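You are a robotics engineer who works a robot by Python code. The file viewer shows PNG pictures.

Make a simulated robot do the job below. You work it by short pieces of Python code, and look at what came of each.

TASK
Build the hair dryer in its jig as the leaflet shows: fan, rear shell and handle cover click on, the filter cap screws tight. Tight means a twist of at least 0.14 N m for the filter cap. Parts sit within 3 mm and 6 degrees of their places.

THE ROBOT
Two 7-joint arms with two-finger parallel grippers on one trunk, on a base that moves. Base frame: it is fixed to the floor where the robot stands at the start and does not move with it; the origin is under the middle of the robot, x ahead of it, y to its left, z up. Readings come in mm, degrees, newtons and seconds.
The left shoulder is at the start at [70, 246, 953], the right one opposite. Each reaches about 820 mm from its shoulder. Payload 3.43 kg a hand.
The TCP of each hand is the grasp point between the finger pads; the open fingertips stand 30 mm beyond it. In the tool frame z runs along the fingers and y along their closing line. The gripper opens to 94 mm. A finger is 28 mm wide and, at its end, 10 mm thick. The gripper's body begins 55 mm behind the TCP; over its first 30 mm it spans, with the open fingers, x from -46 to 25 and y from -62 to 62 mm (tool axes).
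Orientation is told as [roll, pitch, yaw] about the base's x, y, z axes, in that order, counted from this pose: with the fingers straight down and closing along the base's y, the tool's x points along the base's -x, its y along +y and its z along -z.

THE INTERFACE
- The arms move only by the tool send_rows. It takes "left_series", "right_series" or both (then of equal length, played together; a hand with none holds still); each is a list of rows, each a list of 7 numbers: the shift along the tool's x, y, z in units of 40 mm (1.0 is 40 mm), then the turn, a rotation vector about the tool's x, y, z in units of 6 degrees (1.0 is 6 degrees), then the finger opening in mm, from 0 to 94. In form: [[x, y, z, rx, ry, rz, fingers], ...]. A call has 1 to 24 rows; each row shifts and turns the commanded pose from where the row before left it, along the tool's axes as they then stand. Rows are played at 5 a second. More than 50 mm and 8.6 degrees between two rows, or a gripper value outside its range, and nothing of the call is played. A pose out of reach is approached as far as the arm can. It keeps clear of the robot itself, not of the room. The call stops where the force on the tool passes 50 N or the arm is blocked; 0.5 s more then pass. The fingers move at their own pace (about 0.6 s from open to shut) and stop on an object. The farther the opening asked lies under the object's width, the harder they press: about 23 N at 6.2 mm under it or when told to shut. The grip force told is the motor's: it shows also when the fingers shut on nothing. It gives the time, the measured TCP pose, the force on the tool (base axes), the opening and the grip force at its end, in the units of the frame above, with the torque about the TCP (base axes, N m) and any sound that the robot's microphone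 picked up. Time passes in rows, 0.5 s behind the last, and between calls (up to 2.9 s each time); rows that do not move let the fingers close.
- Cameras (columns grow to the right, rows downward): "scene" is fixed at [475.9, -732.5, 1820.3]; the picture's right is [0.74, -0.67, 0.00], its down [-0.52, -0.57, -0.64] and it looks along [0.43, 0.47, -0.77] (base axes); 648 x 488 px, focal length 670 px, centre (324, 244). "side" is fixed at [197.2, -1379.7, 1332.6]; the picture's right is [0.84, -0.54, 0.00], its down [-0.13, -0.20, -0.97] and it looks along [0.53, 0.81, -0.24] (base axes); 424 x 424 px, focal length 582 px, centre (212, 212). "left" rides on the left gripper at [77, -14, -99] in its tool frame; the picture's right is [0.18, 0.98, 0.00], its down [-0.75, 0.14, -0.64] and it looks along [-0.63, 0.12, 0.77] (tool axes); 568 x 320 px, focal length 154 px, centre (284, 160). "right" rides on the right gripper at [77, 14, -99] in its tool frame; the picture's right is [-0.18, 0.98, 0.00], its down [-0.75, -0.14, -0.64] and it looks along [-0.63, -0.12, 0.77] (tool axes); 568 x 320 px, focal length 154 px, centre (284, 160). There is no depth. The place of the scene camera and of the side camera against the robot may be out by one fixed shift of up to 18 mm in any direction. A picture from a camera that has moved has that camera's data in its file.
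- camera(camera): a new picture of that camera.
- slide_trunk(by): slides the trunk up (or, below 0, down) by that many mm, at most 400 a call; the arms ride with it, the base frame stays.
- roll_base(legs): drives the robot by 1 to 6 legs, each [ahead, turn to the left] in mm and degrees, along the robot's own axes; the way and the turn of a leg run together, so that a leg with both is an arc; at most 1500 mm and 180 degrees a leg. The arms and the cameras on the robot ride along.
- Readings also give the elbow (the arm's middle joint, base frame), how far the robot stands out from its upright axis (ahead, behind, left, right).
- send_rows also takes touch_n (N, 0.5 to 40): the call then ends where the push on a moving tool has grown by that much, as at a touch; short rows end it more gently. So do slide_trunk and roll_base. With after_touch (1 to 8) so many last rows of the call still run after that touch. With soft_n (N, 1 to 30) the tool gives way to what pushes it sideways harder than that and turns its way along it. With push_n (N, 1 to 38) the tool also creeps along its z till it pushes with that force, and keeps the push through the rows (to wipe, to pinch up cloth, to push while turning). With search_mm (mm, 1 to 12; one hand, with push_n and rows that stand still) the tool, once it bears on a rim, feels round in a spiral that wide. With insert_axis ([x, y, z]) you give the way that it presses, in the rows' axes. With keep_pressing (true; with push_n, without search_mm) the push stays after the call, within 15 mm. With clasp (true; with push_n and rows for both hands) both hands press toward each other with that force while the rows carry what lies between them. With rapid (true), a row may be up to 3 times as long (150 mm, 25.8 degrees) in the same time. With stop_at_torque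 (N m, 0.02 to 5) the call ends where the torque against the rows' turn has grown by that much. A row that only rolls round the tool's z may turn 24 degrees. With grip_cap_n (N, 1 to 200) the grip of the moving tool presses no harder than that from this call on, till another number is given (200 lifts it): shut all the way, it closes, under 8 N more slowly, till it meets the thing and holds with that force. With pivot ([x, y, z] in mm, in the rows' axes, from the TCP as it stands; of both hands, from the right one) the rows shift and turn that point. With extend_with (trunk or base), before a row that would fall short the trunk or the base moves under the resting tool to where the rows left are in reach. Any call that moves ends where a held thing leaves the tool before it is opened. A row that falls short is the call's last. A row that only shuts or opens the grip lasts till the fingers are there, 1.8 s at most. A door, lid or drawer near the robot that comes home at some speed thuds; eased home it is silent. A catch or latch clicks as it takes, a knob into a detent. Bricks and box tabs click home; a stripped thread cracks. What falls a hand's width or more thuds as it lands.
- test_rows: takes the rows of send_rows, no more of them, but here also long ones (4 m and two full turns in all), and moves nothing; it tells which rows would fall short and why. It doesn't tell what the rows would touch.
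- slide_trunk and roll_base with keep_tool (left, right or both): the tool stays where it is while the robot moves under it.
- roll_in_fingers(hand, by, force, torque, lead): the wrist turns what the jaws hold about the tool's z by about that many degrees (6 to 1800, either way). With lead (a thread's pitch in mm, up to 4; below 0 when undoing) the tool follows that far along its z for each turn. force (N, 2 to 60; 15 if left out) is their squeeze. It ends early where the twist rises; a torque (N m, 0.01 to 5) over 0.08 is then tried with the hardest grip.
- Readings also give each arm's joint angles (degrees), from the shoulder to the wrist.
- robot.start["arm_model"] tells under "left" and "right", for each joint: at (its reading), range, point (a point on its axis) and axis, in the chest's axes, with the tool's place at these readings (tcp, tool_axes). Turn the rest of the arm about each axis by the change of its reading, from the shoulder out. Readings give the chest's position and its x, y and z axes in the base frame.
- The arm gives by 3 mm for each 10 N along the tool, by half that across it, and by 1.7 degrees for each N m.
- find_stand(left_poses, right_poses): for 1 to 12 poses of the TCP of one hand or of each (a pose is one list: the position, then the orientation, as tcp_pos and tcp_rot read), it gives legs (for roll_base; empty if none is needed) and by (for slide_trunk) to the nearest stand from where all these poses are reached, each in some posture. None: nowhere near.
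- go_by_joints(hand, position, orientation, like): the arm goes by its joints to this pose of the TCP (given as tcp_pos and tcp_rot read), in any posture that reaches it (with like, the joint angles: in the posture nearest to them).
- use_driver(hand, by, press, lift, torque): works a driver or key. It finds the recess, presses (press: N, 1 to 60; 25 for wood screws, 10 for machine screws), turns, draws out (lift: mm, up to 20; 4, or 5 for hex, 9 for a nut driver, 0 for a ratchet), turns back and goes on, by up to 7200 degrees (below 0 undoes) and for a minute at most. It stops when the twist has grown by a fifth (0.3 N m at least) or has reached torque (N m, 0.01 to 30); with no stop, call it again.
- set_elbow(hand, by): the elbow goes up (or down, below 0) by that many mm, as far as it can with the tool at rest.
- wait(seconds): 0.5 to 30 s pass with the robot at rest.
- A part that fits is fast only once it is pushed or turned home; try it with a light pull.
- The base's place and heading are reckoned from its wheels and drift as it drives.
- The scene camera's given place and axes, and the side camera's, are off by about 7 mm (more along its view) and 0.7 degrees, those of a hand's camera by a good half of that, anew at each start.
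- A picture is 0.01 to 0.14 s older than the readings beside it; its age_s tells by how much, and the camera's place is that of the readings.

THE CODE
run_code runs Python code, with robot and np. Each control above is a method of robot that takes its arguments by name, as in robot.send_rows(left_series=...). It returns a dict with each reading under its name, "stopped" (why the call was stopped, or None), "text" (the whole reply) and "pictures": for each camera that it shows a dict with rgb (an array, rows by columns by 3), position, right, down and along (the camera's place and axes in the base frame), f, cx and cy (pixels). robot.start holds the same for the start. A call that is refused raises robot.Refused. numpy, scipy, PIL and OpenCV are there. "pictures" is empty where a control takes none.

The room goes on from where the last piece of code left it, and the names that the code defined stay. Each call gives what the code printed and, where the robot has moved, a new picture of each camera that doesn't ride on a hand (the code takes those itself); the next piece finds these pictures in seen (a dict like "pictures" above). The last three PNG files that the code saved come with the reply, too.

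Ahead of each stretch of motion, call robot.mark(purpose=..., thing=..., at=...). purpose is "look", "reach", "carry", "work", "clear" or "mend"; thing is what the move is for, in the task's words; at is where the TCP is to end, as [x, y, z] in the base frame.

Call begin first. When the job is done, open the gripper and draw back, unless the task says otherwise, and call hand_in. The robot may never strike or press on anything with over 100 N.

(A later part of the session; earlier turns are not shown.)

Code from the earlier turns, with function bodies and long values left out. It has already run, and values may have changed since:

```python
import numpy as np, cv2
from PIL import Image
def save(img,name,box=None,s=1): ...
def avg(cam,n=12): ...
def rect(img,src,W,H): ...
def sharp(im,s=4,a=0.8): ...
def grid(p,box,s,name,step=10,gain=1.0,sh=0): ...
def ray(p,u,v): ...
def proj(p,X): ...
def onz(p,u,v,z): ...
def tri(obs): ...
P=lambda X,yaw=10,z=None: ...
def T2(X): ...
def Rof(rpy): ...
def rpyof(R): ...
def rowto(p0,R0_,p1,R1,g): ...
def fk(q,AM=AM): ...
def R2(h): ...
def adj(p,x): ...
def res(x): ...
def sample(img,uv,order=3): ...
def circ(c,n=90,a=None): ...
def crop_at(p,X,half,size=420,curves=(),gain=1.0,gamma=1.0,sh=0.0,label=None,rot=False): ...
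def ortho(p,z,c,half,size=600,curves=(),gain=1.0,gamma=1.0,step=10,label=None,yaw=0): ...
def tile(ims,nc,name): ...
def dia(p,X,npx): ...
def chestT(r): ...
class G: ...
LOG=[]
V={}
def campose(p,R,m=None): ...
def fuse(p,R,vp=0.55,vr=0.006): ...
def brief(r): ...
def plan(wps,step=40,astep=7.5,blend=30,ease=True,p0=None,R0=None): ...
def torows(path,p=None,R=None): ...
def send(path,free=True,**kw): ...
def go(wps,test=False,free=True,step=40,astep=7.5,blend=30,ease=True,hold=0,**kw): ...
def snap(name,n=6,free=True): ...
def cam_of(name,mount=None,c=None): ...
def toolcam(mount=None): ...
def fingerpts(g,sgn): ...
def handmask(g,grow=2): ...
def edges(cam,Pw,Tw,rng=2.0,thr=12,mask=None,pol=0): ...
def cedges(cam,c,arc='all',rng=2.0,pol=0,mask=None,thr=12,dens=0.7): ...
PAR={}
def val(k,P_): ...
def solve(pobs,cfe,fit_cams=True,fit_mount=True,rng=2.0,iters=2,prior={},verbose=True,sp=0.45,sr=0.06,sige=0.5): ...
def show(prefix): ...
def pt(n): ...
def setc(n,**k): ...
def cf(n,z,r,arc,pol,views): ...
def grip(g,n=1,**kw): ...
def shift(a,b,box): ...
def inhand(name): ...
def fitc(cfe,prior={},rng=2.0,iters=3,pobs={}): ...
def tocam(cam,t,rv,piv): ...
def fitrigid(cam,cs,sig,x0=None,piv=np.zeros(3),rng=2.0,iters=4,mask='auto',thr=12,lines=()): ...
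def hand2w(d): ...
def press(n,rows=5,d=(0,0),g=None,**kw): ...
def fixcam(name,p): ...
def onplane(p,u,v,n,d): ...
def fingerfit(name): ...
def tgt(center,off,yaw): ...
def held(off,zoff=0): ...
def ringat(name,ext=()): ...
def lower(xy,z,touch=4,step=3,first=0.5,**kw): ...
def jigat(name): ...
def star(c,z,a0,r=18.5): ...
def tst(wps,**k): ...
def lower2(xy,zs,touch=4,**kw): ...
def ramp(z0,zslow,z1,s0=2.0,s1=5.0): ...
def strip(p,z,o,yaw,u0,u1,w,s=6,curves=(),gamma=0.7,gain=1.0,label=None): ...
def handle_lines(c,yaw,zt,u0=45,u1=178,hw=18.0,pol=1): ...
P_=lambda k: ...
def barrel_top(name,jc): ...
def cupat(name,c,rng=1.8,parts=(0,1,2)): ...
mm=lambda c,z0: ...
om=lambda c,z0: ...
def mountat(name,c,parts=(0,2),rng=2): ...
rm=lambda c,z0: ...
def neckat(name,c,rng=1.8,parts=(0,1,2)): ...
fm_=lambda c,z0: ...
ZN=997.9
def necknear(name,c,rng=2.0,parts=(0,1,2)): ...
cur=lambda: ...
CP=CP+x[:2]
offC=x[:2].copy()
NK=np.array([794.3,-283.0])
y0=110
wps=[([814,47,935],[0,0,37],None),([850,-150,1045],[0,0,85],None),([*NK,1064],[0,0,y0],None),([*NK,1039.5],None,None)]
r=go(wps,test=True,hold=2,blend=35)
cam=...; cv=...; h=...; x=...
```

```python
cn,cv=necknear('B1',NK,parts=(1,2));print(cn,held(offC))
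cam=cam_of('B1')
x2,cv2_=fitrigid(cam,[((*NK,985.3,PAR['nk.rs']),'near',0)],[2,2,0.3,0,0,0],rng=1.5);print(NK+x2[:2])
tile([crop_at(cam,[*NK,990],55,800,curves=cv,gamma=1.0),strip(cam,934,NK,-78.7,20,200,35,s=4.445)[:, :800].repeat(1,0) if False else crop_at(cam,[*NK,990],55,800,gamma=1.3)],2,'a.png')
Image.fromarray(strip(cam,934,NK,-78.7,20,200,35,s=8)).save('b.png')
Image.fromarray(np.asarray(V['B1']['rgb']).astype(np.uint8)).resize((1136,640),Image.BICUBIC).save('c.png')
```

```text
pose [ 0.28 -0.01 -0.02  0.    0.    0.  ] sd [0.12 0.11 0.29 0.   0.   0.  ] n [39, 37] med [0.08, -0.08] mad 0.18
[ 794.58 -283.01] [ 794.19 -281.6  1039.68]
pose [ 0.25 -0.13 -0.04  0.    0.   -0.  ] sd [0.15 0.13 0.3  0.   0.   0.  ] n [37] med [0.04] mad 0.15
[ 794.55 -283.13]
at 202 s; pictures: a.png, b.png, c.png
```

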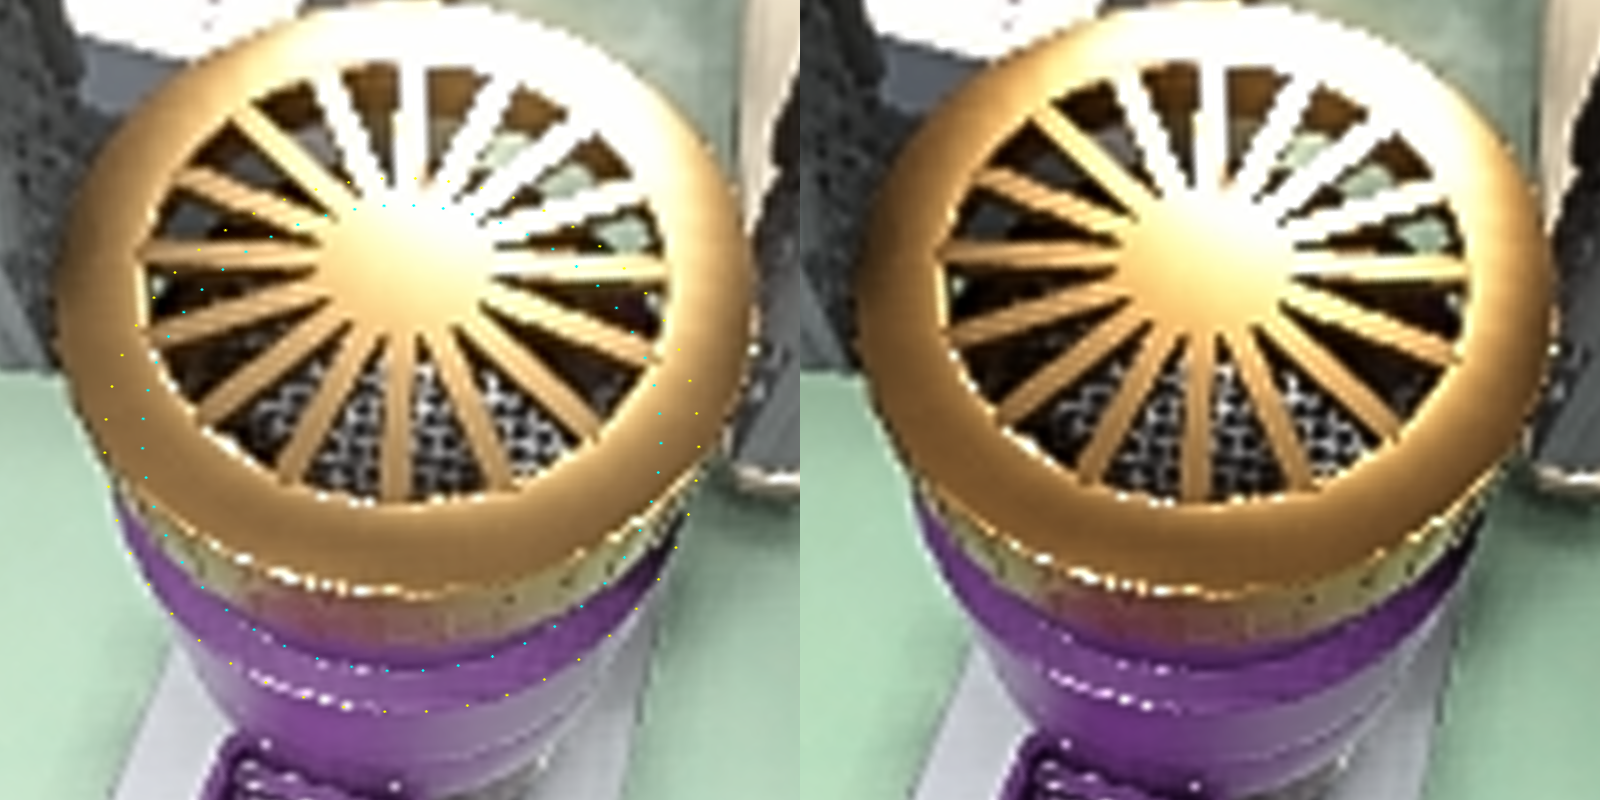

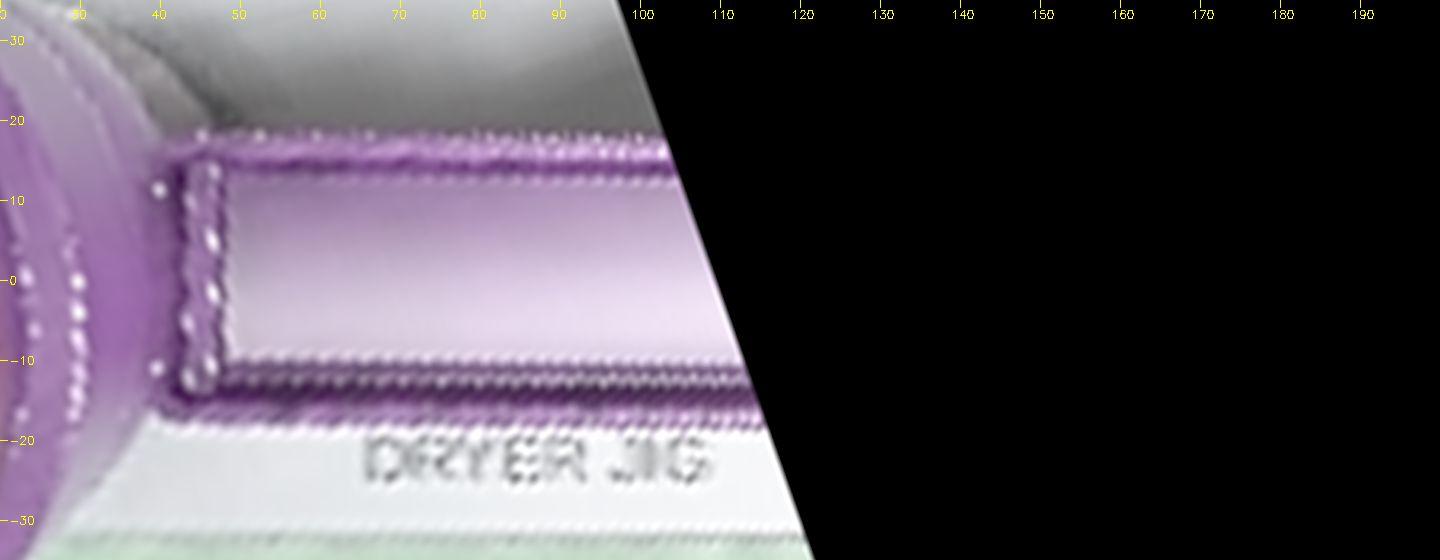

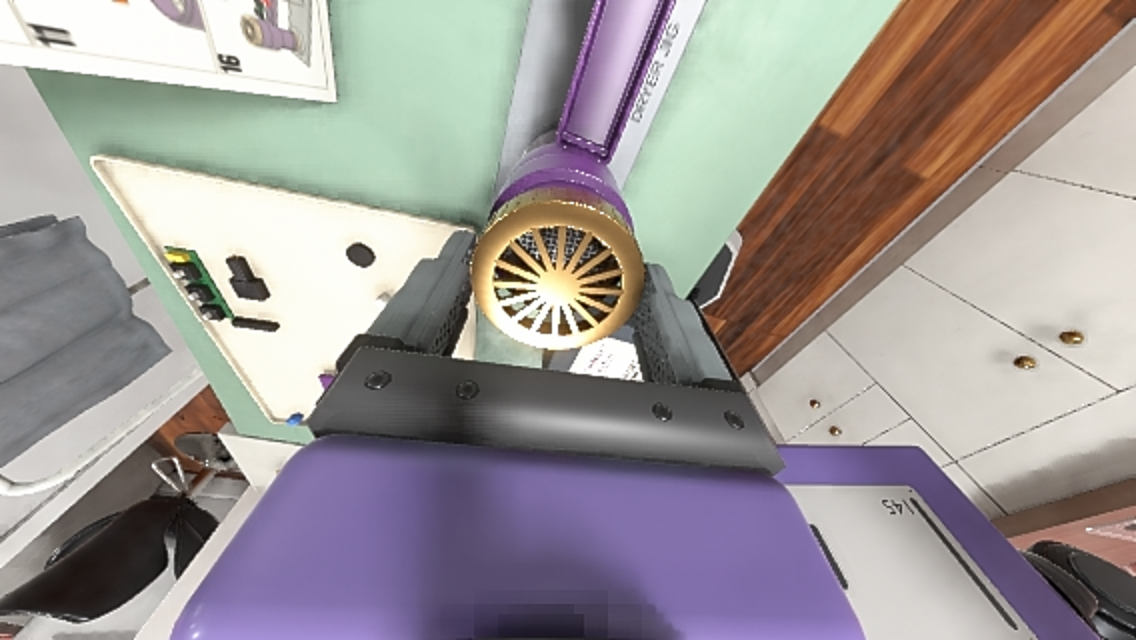

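```python
xy=G.p[:2]+np.array([0.35,-1.45])
G.R0=G.R.copy()
r=send([(np.r_[xy,z],Rof([0,0,110]),0) for z in [1039,1037,1035,1033,1031,1029,1027,1025.5,1024,1022.5,1021,1020]],touch_n=3,free=False)
print(r['text'])
snap('B2',free=False)
S=fixcam('S',avg('scene',8));D=fixcam('D',avg('side',8))
tile([crop_at(cam_of('B2'),[*NK,995],60,600,gamma=0.9),crop_at(S,[*NK,1000],60,600,gamma=0.7),crop_at(D,[*NK,1000],60,600,gamma=0.7)],3,'b.png')
```

```text
t 203.9 stop stopped in row 7 (left hand): the force on the tool changed by as much as was asked; the commanded pose now lies on the row's line, as far along as the tool got | tcp [795.0, -282.1, 1031.1] [0.1, 0.1, 109.9] | est [ 795.  -282.1 1031.1] [  0.1   0.1 109.9] | F [0.6, -0.4, 0.2] T [-0.02, -0.01, -0.01] | w 80.0 gf 23.3 | q [158.1, -17.9, -31.1, 105.8, 50.8, -78.0, 154.8] elb [510.2, -147.3, 1335.5] chest 1082.1
  >> left joints allow a turn about the tool's z of: [360.0, 0.0]
  >> stopped in row 7 (left hand): the force on the tool changed by as much as was asked; the commanded pose now lies on the row's line, as far along as the tool got
time: 203.9
left_tcp_pos: [795.0, -282.1, 1031.1]
left_tcp_rot: [0.1, 0.1, 109.9]
left_contact_force: [0.6, -0.4, 0.2]
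left_torque: [-0.02, -0.01, -0.01]
left_gripper_width: 80.0
left_finger_force: 23.3
left_joint angles: [158.1, -17.9, -31.1, 105.8, 50.8, -78.0, 154.8]
left_elbow: [510.2, -147.3, 1335.5]
right_tcp_pos: [308.4, -413.3, 1340.5]
right_tcp_rot: [0.0, 0.0, -60.6]
right_contact_force: [0.1, -0.6, 0.6]
right_torque: [-0.01, 0.0, 0.01]
right_gripper_width: 94.0
right_finger_force: 0.1
right_joint angles: [169.6, 23.4, 59.1, 75.3, 48.7, -161.9, 120.5]
right_elbow: [35.1, -341.8, 1351.4]
left joints allow a turn about the tool's z of: [360.0, 0.0]
trunk travel left (down, up): [-663.0, 177.0]
robot x, y, heading: [257.9, -56.7, -60.4]
stands out: [562.0, 272.0, 410.0, 418.0]
chest position: [262.6, -57.2, 1082.1]
chest axes: [[0.4908, -0.8713, 0.0], [0.8713, 0.4908, 0.0001], [-0.0001, 0.0, 1.0]]
stopped in row 7 (left hand): the force on the tool changed by as much as was asked; the commanded pose now lies on the row's line, as far along as the tool got
B2 cam-based tcp [ 794.4 -282.4 1032.3] [  0.13   0.23 109.88] est [ 795.  -282.1 1031.1]
at 204 s; pictures: scene, side, b.png
```

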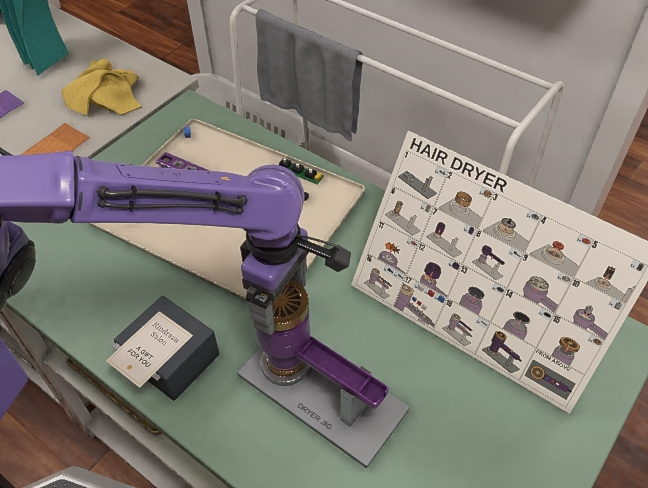

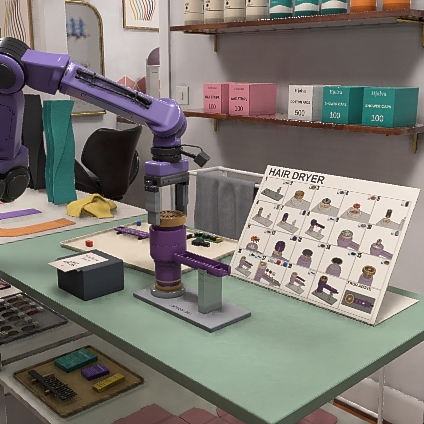

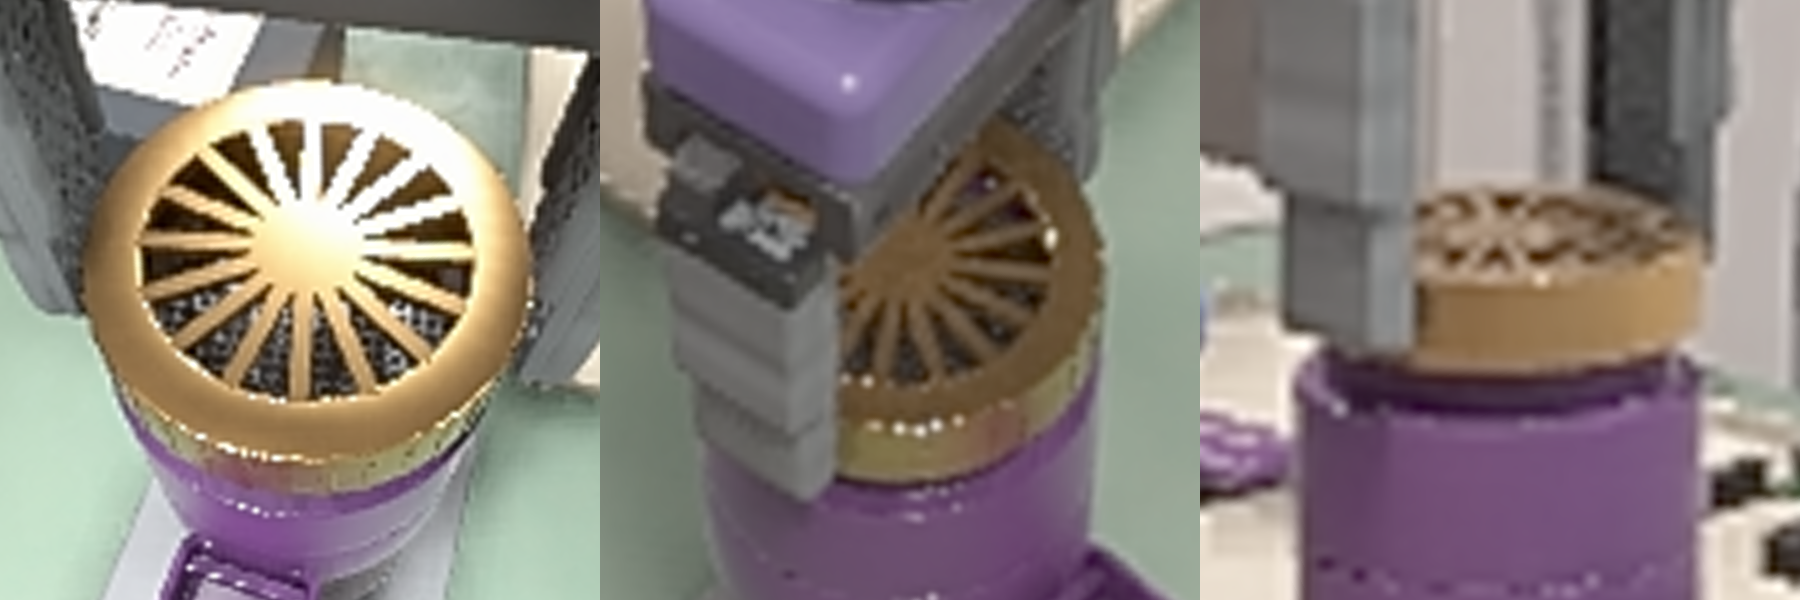

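```python
for n in ('A2','B1','B2'):
    h=inhand(n);cam=cam_of(h)
    x,cv=fitrigid(cam,[((0,0,-17.75,40.3),'far',0),((0,0,-34.75,40.3),'near',0),((0,0,-17.75,30.3),'near',0),((0,0,-17.75,30.3),'far',0)][:3],[2,0.5,0.7,1,3,0],piv=[0,0,-25],rng=1.5)
cam=cam_of('B2')
x2,cv2_=fitrigid(cam,[((*NK,985.3,PAR['nk.rs']),'near',0)],[2,2,1,0,0,0],rng=1.5);print(NK+x2[:2],held(offC))
cvs=[circ((*NK,985.3,41.56),60),circ((*NK,ZN,35.9),60),circ((*held(offC)[:2],G.p[2]-34.75,40.3),60),circ((*held(offC)[:2],G.p[2]-17.75,40.3),60)]
tile([crop_at(cam_of('hB1'),[0,0,-25],55,600,gamma=1,curves=cv),crop_at(cam_of('hB2'),[0,0,-25],55,600,gamma=1,curves=cv),crop_at(cam,[*NK,995],55,600,curves=cv2_)],3,'a.png')
tile([crop_at(S,[*NK,1000],55,800,curves=cvs,gamma=0.7),crop_at(D,[*NK,1000],55,800,gamma=0.7,curves=cvs)],2,'b.png')
```

```text
pose [ 0.03 -0.03  0.33 -0.41  0.62 -0.  ] sd [0.12 0.09 0.24 0.32 0.3  0.  ] n [55, 42, 39] med [-0.0, -0.13, 0.41] mad 0.18
pose [-0.12 -0.25  0.93 -0.05  1.17 -0.  ] sd [0.14 0.09 0.26 0.32 0.27 0.  ] n [50, 33, 49] med [-0.03, -0.29, 0.26] mad 0.31
pose [-0.08 -0.28  0.87 -0.23  1.16  0.  ] sd [0.14 0.09 0.26 0.32 0.26 0.  ] n [50, 36, 50] med [-0.06, -0.22, 0.2] mad 0.27
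pose [ 0.17  0.92 -0.41 -0.    0.    0.  ] sd [0.17 0.21 0.9  0.   0.   0.  ] n [36] med [0.01] mad 0.15
[ 794.47 -282.08] [ 795.15 -282.   1031.1 ]
at 204 s; pictures: a.png, b.png
```

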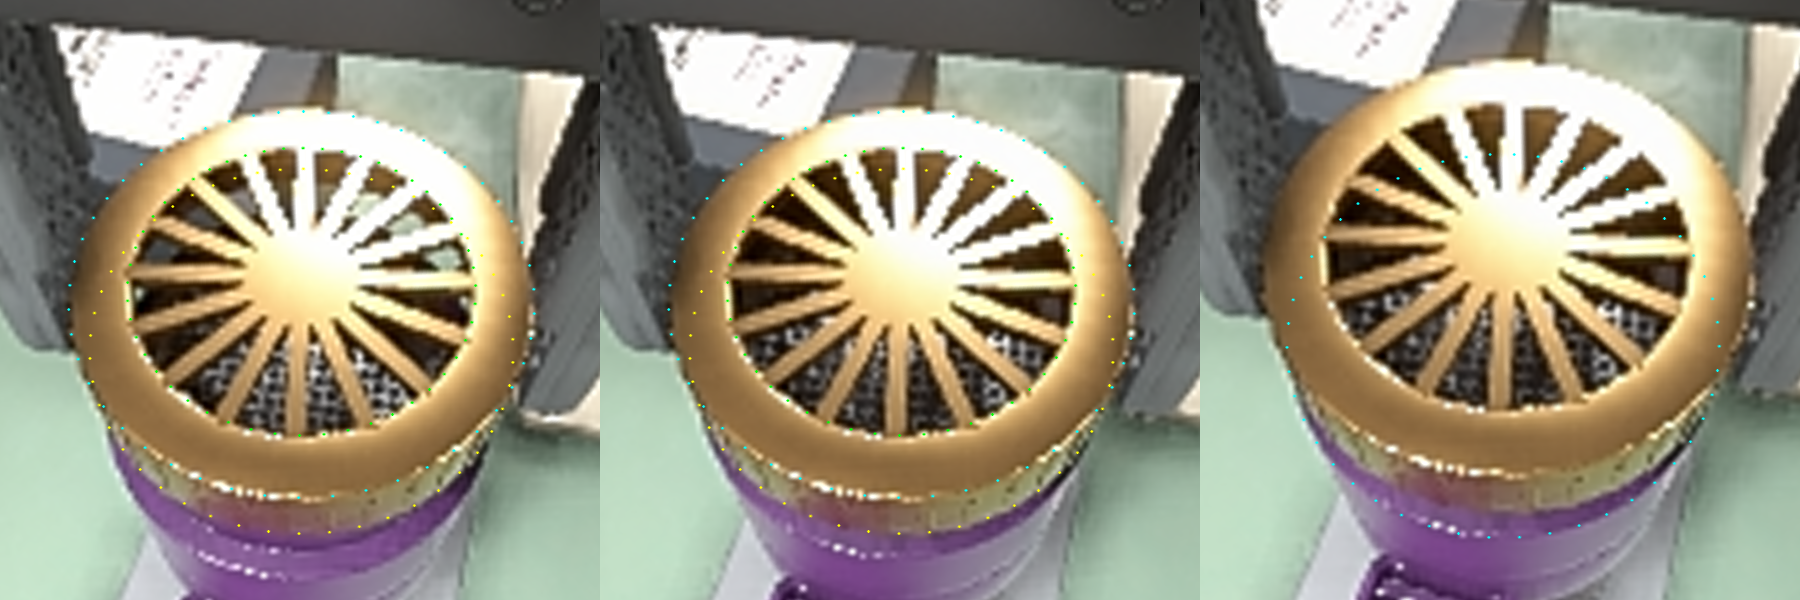

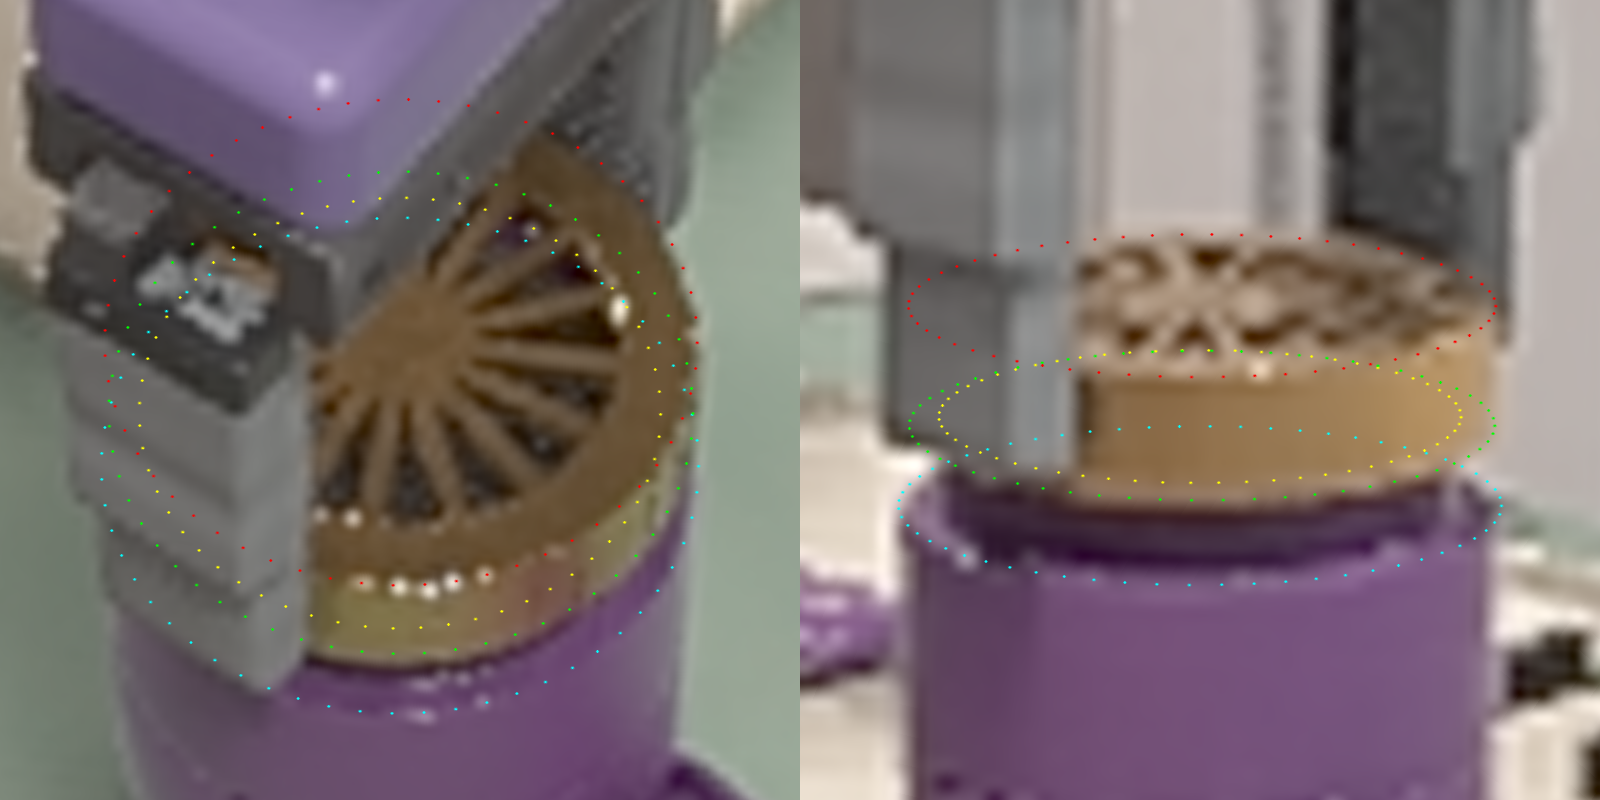

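```python
robot.mark(purpose='work',thing='filter cap',at=[794.5,-282.5,1024])
r=press(5,rows=5,d=(-0.6,-0.1),free=False)
snap('B3',free=False)
cam=cam_of('B3')
x2,cv2_=fitrigid(cam,[((*NK,985.3,PAR['nk.rs']),'near',0)],[2,2,1,0,0,0],rng=1.5);print(NK+x2[:2],held(offC))
D=fixcam('D',avg('side',8))
cvs=[circ((*NK,985.3,41.56),60),circ((*held(offC)[:2],G.p[2]-34.75,40.3),60),circ((*held(offC)[:2],G.p[2]-17.75,40.3),60)]
tile([crop_at(cam,[*NK,995],55,700,curves=cv2_),crop_at(D,[*NK,1000],55,700,gamma=0.7,curves=cvs)],2,'b.png')
```

```text
t 205.2 stop None | tcp [794.4, -282.1, 1025.5] [0.1, 0.1, 109.9] | est [ 794.4 -282.1 1025.5] [  0.1   0.1 109.9] | F [0.2, 0.9, 3.9] T [0.01, 0.07, 0.01] | w 80.0 gf 23.1 | q [157.6, -17.9, -31.0, 106.3, 50.8, -76.8, 154.2] elb [510.9, -149.1, 1333.0] chest 1082.2
  >> left joints allow a turn about the tool's z of: [360.0, 0.0]
B3 cam-based tcp [ 794.  -282.8 1024.7] [  0.1    0.25 109.91] est [ 794.4 -282.1 1025.5]
pose [-0.02  1.29  0.09 -0.   -0.    0.  ] sd [0.16 0.21 0.87 0.   0.   0.  ] n [39] med [0.0] mad 0.17
[ 794.28 -281.71] [ 794.55 -282.   1025.5 ]
at 205 s; pictures: scene, side, b.png
```

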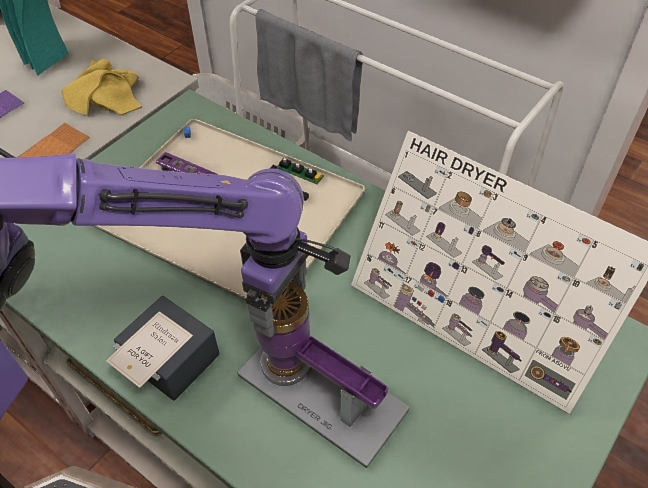

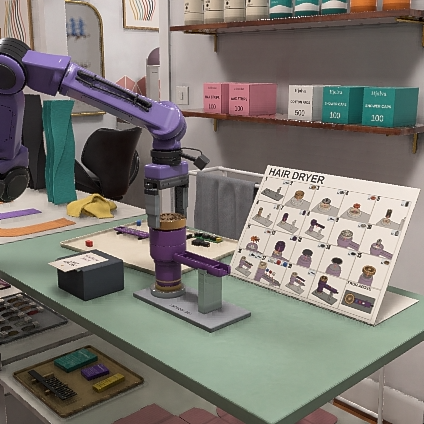

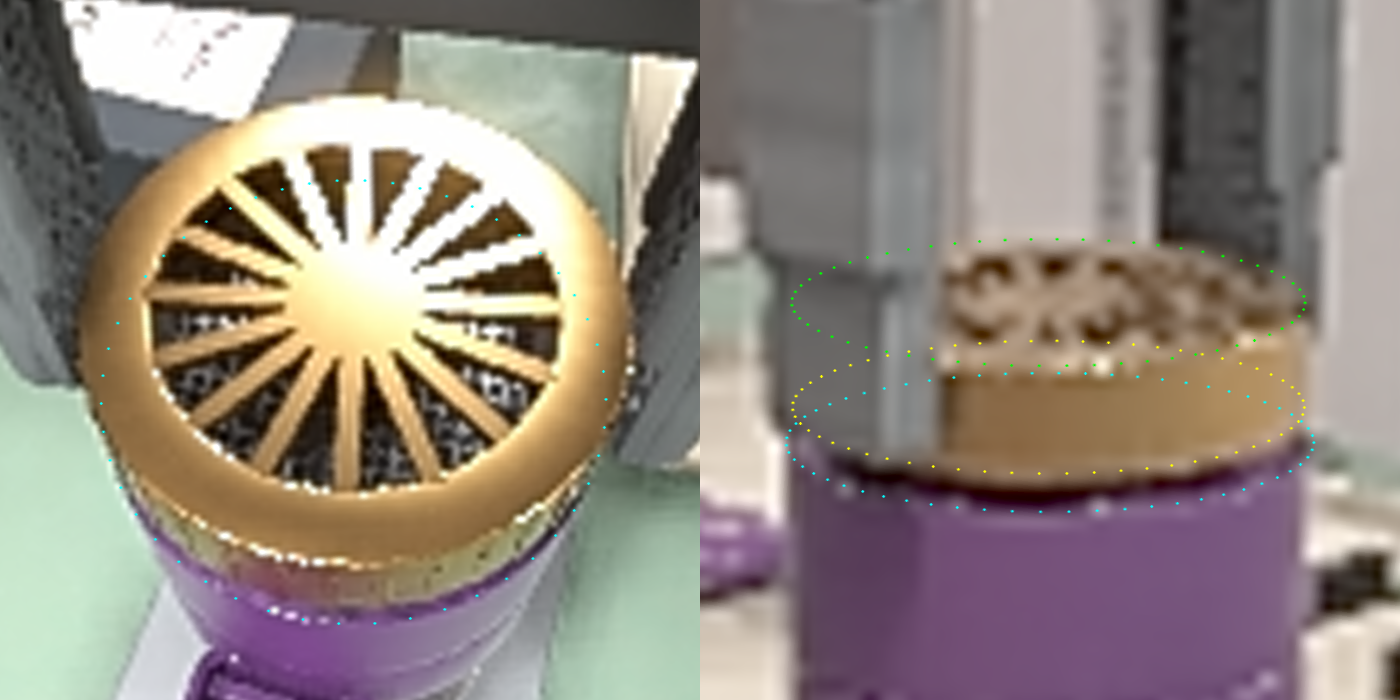

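```python
def turn(steps,push=5,tq=0.1):
    rows=[[0,0,0,0,0,s/6,0] for s in steps]
    kw=dict(stop_at_torque=tq)
    if push: kw['push_n']=push
    r=robot.send_rows(left_series=rows,**kw)
    G.p,G.R,G.vp,G.vr=np.array(r['left_tcp_pos']),Rof(r['left_tcp_rot']),0.6,0.006;G.r=r;LOG.append(dict(cmd=(G.p.copy(),G.R.copy()),r={k:v for k,v in r.items() if k!='pictures'},odd=True,free=False,kw=kw))
    brief(r); return r
r=turn([5,9]+[12]*18+[9],push=4,tq=0.1)
print([l for l in r['text'].split('\n') if 'sound' in l or 'heard' in l])
snap('B4',free=False)
D=fixcam('D',avg('side',8))
cvs=[circ((*NK,985.3,41.56),60)]
tile([crop_at(cam_of('B4'),[*NK,995],55,700),crop_at(D,[*NK,1000],55,700,gamma=0.7,curves=cvs)],2,'b.png')
```

```text
t 209.9 stop None | tcp [794.2, -282.4, 1022.2] [0.2, -0.2, -129.0] | est [ 794.2 -282.4 1022.2] [   0.2   -0.2 -129. ] | F [-0.2, 0.1, 2.1] T [0.06, 0.01, 0.03] | w 80.0 gf 23.3 | q [169.8, 35.6, 4.5, 106.7, -15.5, -81.7, -30.8] elb [691.0, 21.1, 1312.6] chest 1082.1
  >> left joints allow a turn about the tool's z of: [170.0, -180.0]
[]
B4 cam-based tcp [ 794.3 -282.9 1023. ] [   0.26    0.02 -129.  ] est [ 794.2 -282.4 1022.2]
at 210 s; pictures: scene, side, b.png
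```

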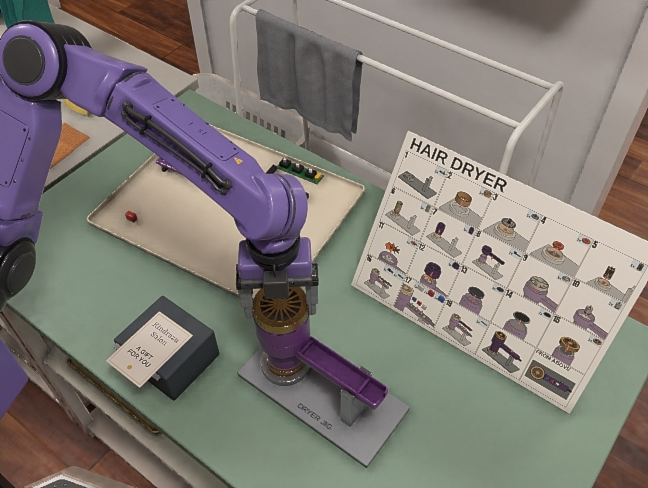

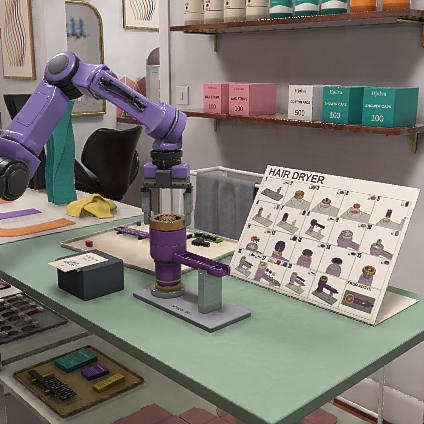

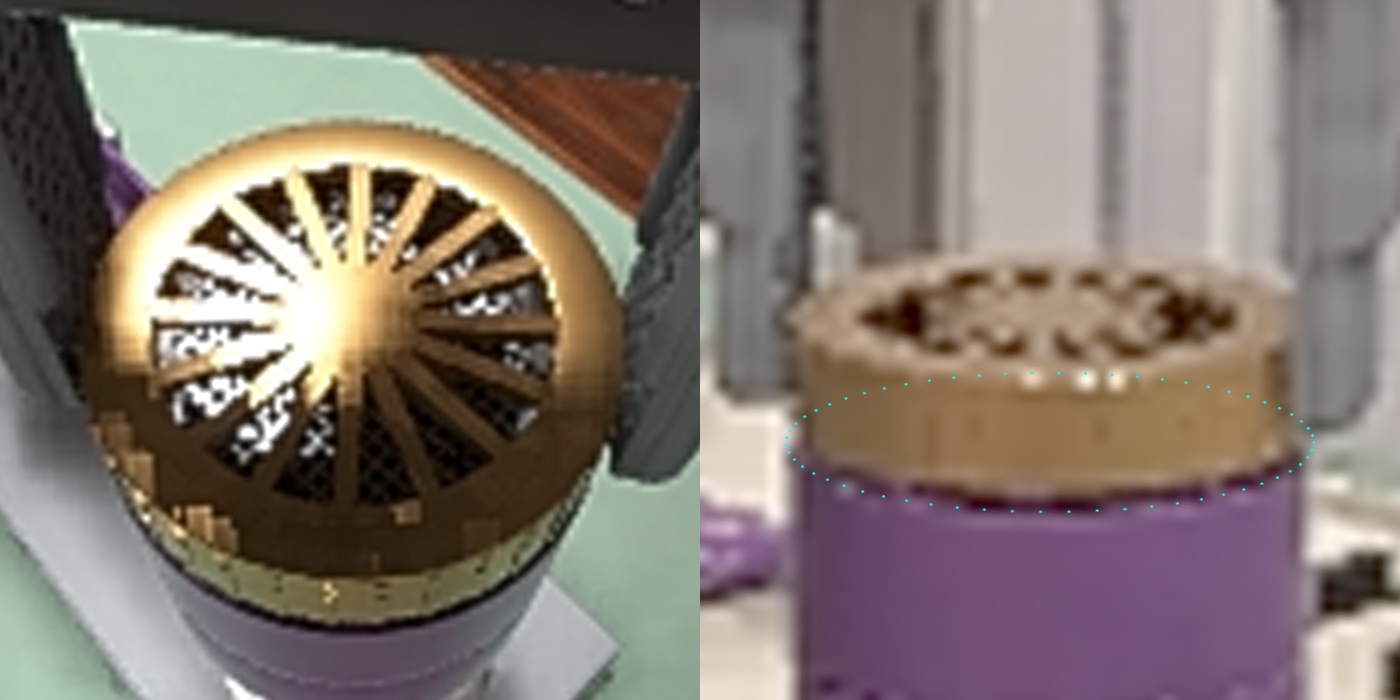

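```python
print(robot.test_rows(left_series=[[0,0,0,0,0,1,0]]*23)['text'])
r=turn([4]+[6]*22,push=4,tq=0.1)
print([l for l in r['text'].split('\n') if 'sound' in l or 'heard' in l])
snap('B5',free=False)
D=fixcam('D',avg('side',8))
tile([crop_at(cam_of('B5'),[*NK,995],55,700),crop_at(D,[*NK,1000],55,700,gamma=0.7,curves=cvs)],2,'b.png')
```

```text
every row is in reach
t 214.9 stop None | tcp [792.9, -284.2, 1022.4] [-0.1, 0.2, 95.0] | est [ 792.9 -284.2 1022.4] [-0.1  0.2 95. ] | F [0.3, 0.7, 4.8] T [0.02, 0.02, 0.01] | w 80.0 gf 23.1 | q [157.1, 61.7, 31.4, 106.8, -30.1, -106.0, -141.3] elb [767.4, 50.5, 1211.1] chest 1082.1
  >> left joints allow a turn about the tool's z of: [40.0, -360.0]
[]
B5 cam-based tcp [ 793.8 -283.6 1022.6] [-0.05  0.43 95.33] est [ 792.9 -284.2 1022.4]
at 215 s; pictures: scene, side, b.png
```

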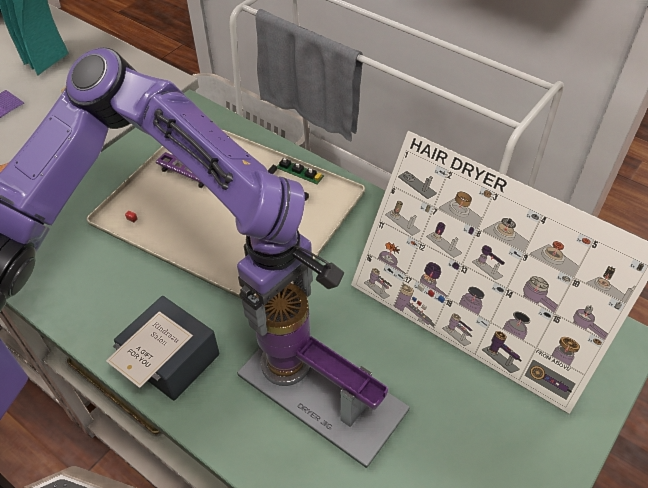

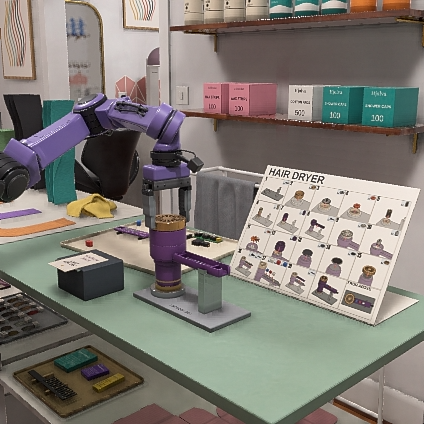

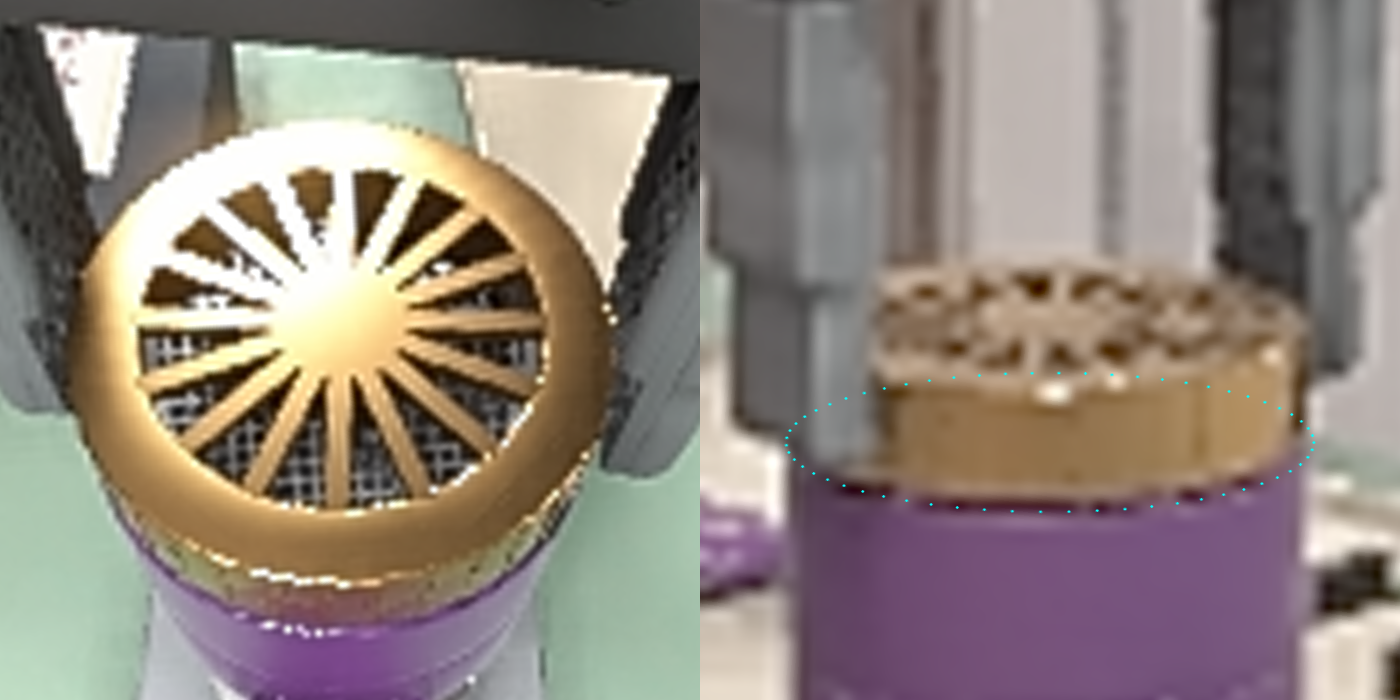

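```python
tile([ortho(cam_of(n),996,NK,38,450,label=n,gamma=0.7) for n in ['z3','B3','B4','B5']],4,'a.png')
for n in ['B3','B4','B5']:
    print(n,V[n]['raw'][0].round(1),V[n]['read'][0])
    h=inhand(n);cam=cam_of(h)
    x,cv=fitrigid(cam,[((0,0,-17.75,40.3),'far',0),((0,0,-34.75,40.3),'near',0),((0,0,-17.75,30.3),'near',0)],[2,0.5,0.7,1,3,0],piv=[0,0,-25],rng=1.5)
print(G.r['text'])
```

```text
B3 [ 794.  -282.8 1024.7] [ 794.4 -282.1 1025.5]
pose [-0.08 -0.31  0.88 -0.33  0.92  0.  ] sd [0.14 0.09 0.26 0.31 0.27 0.  ] n [53, 34, 49] med [-0.1, -0.22, 0.19] mad 0.26
B4 [ 794.3 -282.9 1023. ] [ 794.2 -282.4 1022.2]
pose [-0.37 -0.25  1.15  0.12  1.17 -0.  ] sd [0.13 0.09 0.24 0.31 0.27 0.  ] n [54, 39, 34] med [-0.03, -0.2, 0.2] mad 0.2
B5 [ 793.8 -283.6 1022.6] [ 792.9 -284.2 1022.4]
pose [-0.6  -0.05  1.48  0.29  1.63  0.  ] sd [0.15 0.09 0.26 0.3  0.27 0.  ] n [53, 36, 49] med [-0.07, -0.37, 0.23] mad 0.31
time: 214.9
left_tcp_pos: [792.9, -284.2, 1022.4]
left_tcp_rot: [-0.1, 0.2, 95.0]
left_contact_force: [0.3, 0.7, 4.8]
left_torque: [0.02, 0.02, 0.01]
left_gripper_width: 80.0
left_finger_force: 23.1
left_joint angles: [157.1, 61.7, 31.4, 106.8, -30.1, -106.0, -141.3]
left_elbow: [767.4, 50.5, 1211.1]
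right_tcp_pos: [307.5, -412.7, 1340.5]
right_tcp_rot: [0.1, -0.1, -60.6]
right_contact_force: [-0.3, 0.0, -1.1]
right_torque: [0.0, 0.0, 0.01]
right_gripper_width: 94.0
right_finger_force: 0.1
right_joint angles: [169.6, 23.4, 59.1, 75.3, 48.6, -161.9, 120.5]
right_elbow: [35.1, -341.8, 1351.4]
left joints allow a turn about the tool's z of: [40.0, -360.0]
trunk travel left (down, up): [-663.0, 177.0]
robot x, y, heading: [257.9, -56.7, -60.4]
stands out: [558.0, 272.0, 572.0, 418.0]
chest position: [262.4, -57.1, 1082.1]
chest axes: [[0.4908, -0.8713, 0.0003], [0.8713, 0.4908, 0.0003], [-0.0003, 0.0001, 1.0]]
at 215 s; pictures: a.png
```

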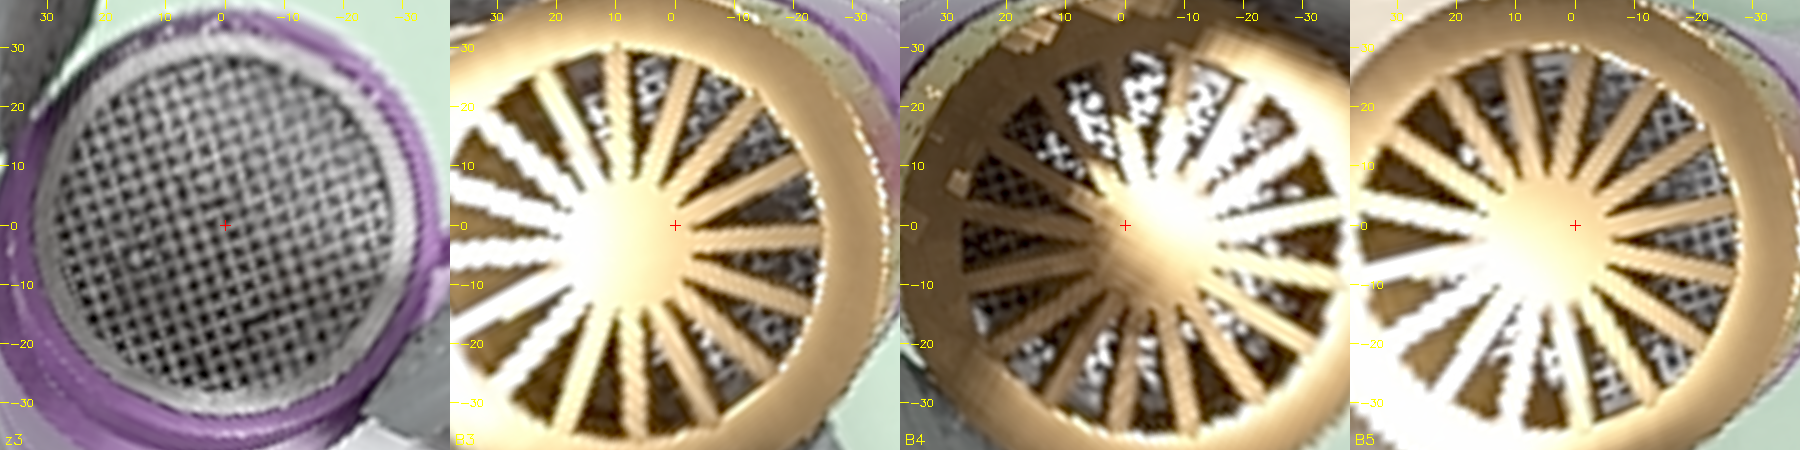

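```python
print(robot.test_rows(left_series=[[0,0,0,0,0,5/6,0]]*7)['text'])
r=turn([5]*7,push=4,tq=0.1)
print([l for l in r['text'].split('\n') if 'sound' in l or 'heard' in l])
```

```text
every row is in reach
t 216.8 stop None | tcp [792.8, -284.1, 1022.1] [-0.1, 0.2, 60.0] | est [ 792.8 -284.1 1022.1] [-0.1  0.2 60. ] | F [0.4, -0.6, 4.0] T [-0.02, 0.02, 0.04] | w 80.0 gf 23.0 | q [152.1, 64.9, 38.3, 106.8, -31.0, -110.4, -172.6] elb [776.6, 51.8, 1195.0] chest 1082.1
  >> left joints allow a turn about the tool's z of: [0.0, -360.0]
[]
at 217 s; pictures: scene, side
```

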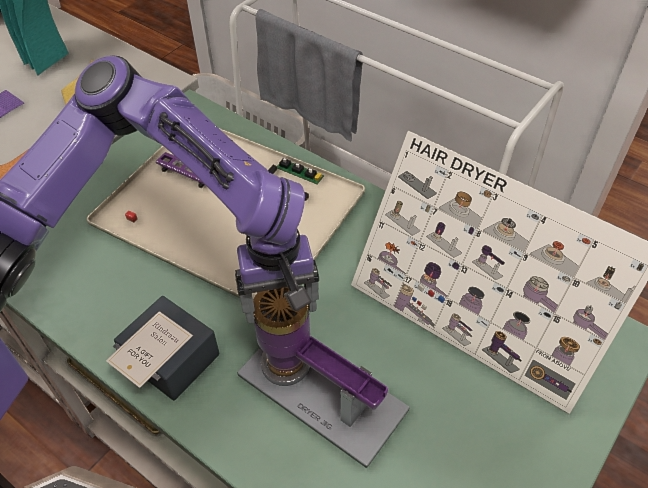

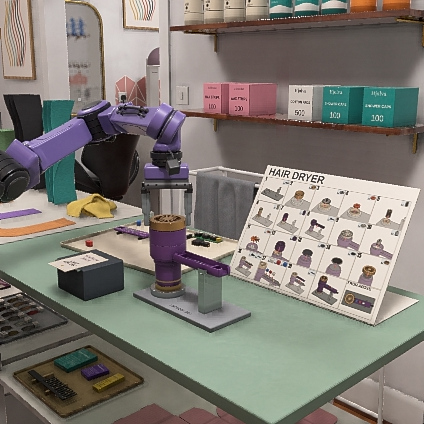

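```python
rows=[[0,0,-1.0/40,0,0,0,93],[0,0,-1.5/40,0,0,-1,93],[0,0,0,0,0,-3,93]]+[[0,0,0,0,0,-4,93]]*10+[[0,0,0,0,0,-3,93],[0,0,0,0,0,-1,93]]
print(robot.test_rows(left_series=rows)['text'])
r=robot.send_rows(left_series=rows);G.r=r;G.g=93
G.p,G.R,G.vp,G.vr=np.array(r['left_tcp_pos']),Rof(r['left_tcp_rot']),0.6,0.006;brief(r)
snap('B6')
cam=cam_of('B6')
x,cv=fitrigid(cam,[((*NK,1003.6,40.3),'far',0),((*NK,986.6,40.3),'near',0),((*NK,1003.6,30.3),'near',0)],[2,2,1,0,0,0],rng=1.5)
print(NK+x[:2],G.p)
D=fixcam('D',avg('side',8))
tile([crop_at(cam,[*NK,995],55,700,curves=cv),crop_at(D,[*NK,1000],55,700,gamma=0.7,curves=cvs)],2,'b.png')
```

```text
every row is in reach
t 220.2 stop None | tcp [795.1, -283.4, 1022.4] [0.1, 0.0, -11.8] | est [ 795.1 -283.4 1022.4] [  0.1   0.  -11.8] | F [0.0, -0.7, 0.1] T [-0.02, 0.02, 0.01] | w 93.1 gf 0.0 | q [157.9, 60.4, 30.0, 106.5, -29.5, -105.2, 111.0] elb [768.1, 49.3, 1219.0] chest 1082.0
  >> left joints allow a turn about the tool's z of: [310.0, -80.0]
B6 cam-based tcp [ 795.  -283.8 1023.6] [  0.11  -0.14 -11.61] est [ 795.  -283.6 1023. ]
pose [ 0.26 -0.4   0.93 -0.   -0.   -0.  ] sd [0.1  0.07 0.17 0.   0.   0.  ] n [77, 37, 46] med [0.04, -0.56, 0.46] mad 0.32
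[ 794.56 -283.4 ] [ 795.04 -283.63 1023.03]
at 220 s; pictures: scene, side, b.png
```

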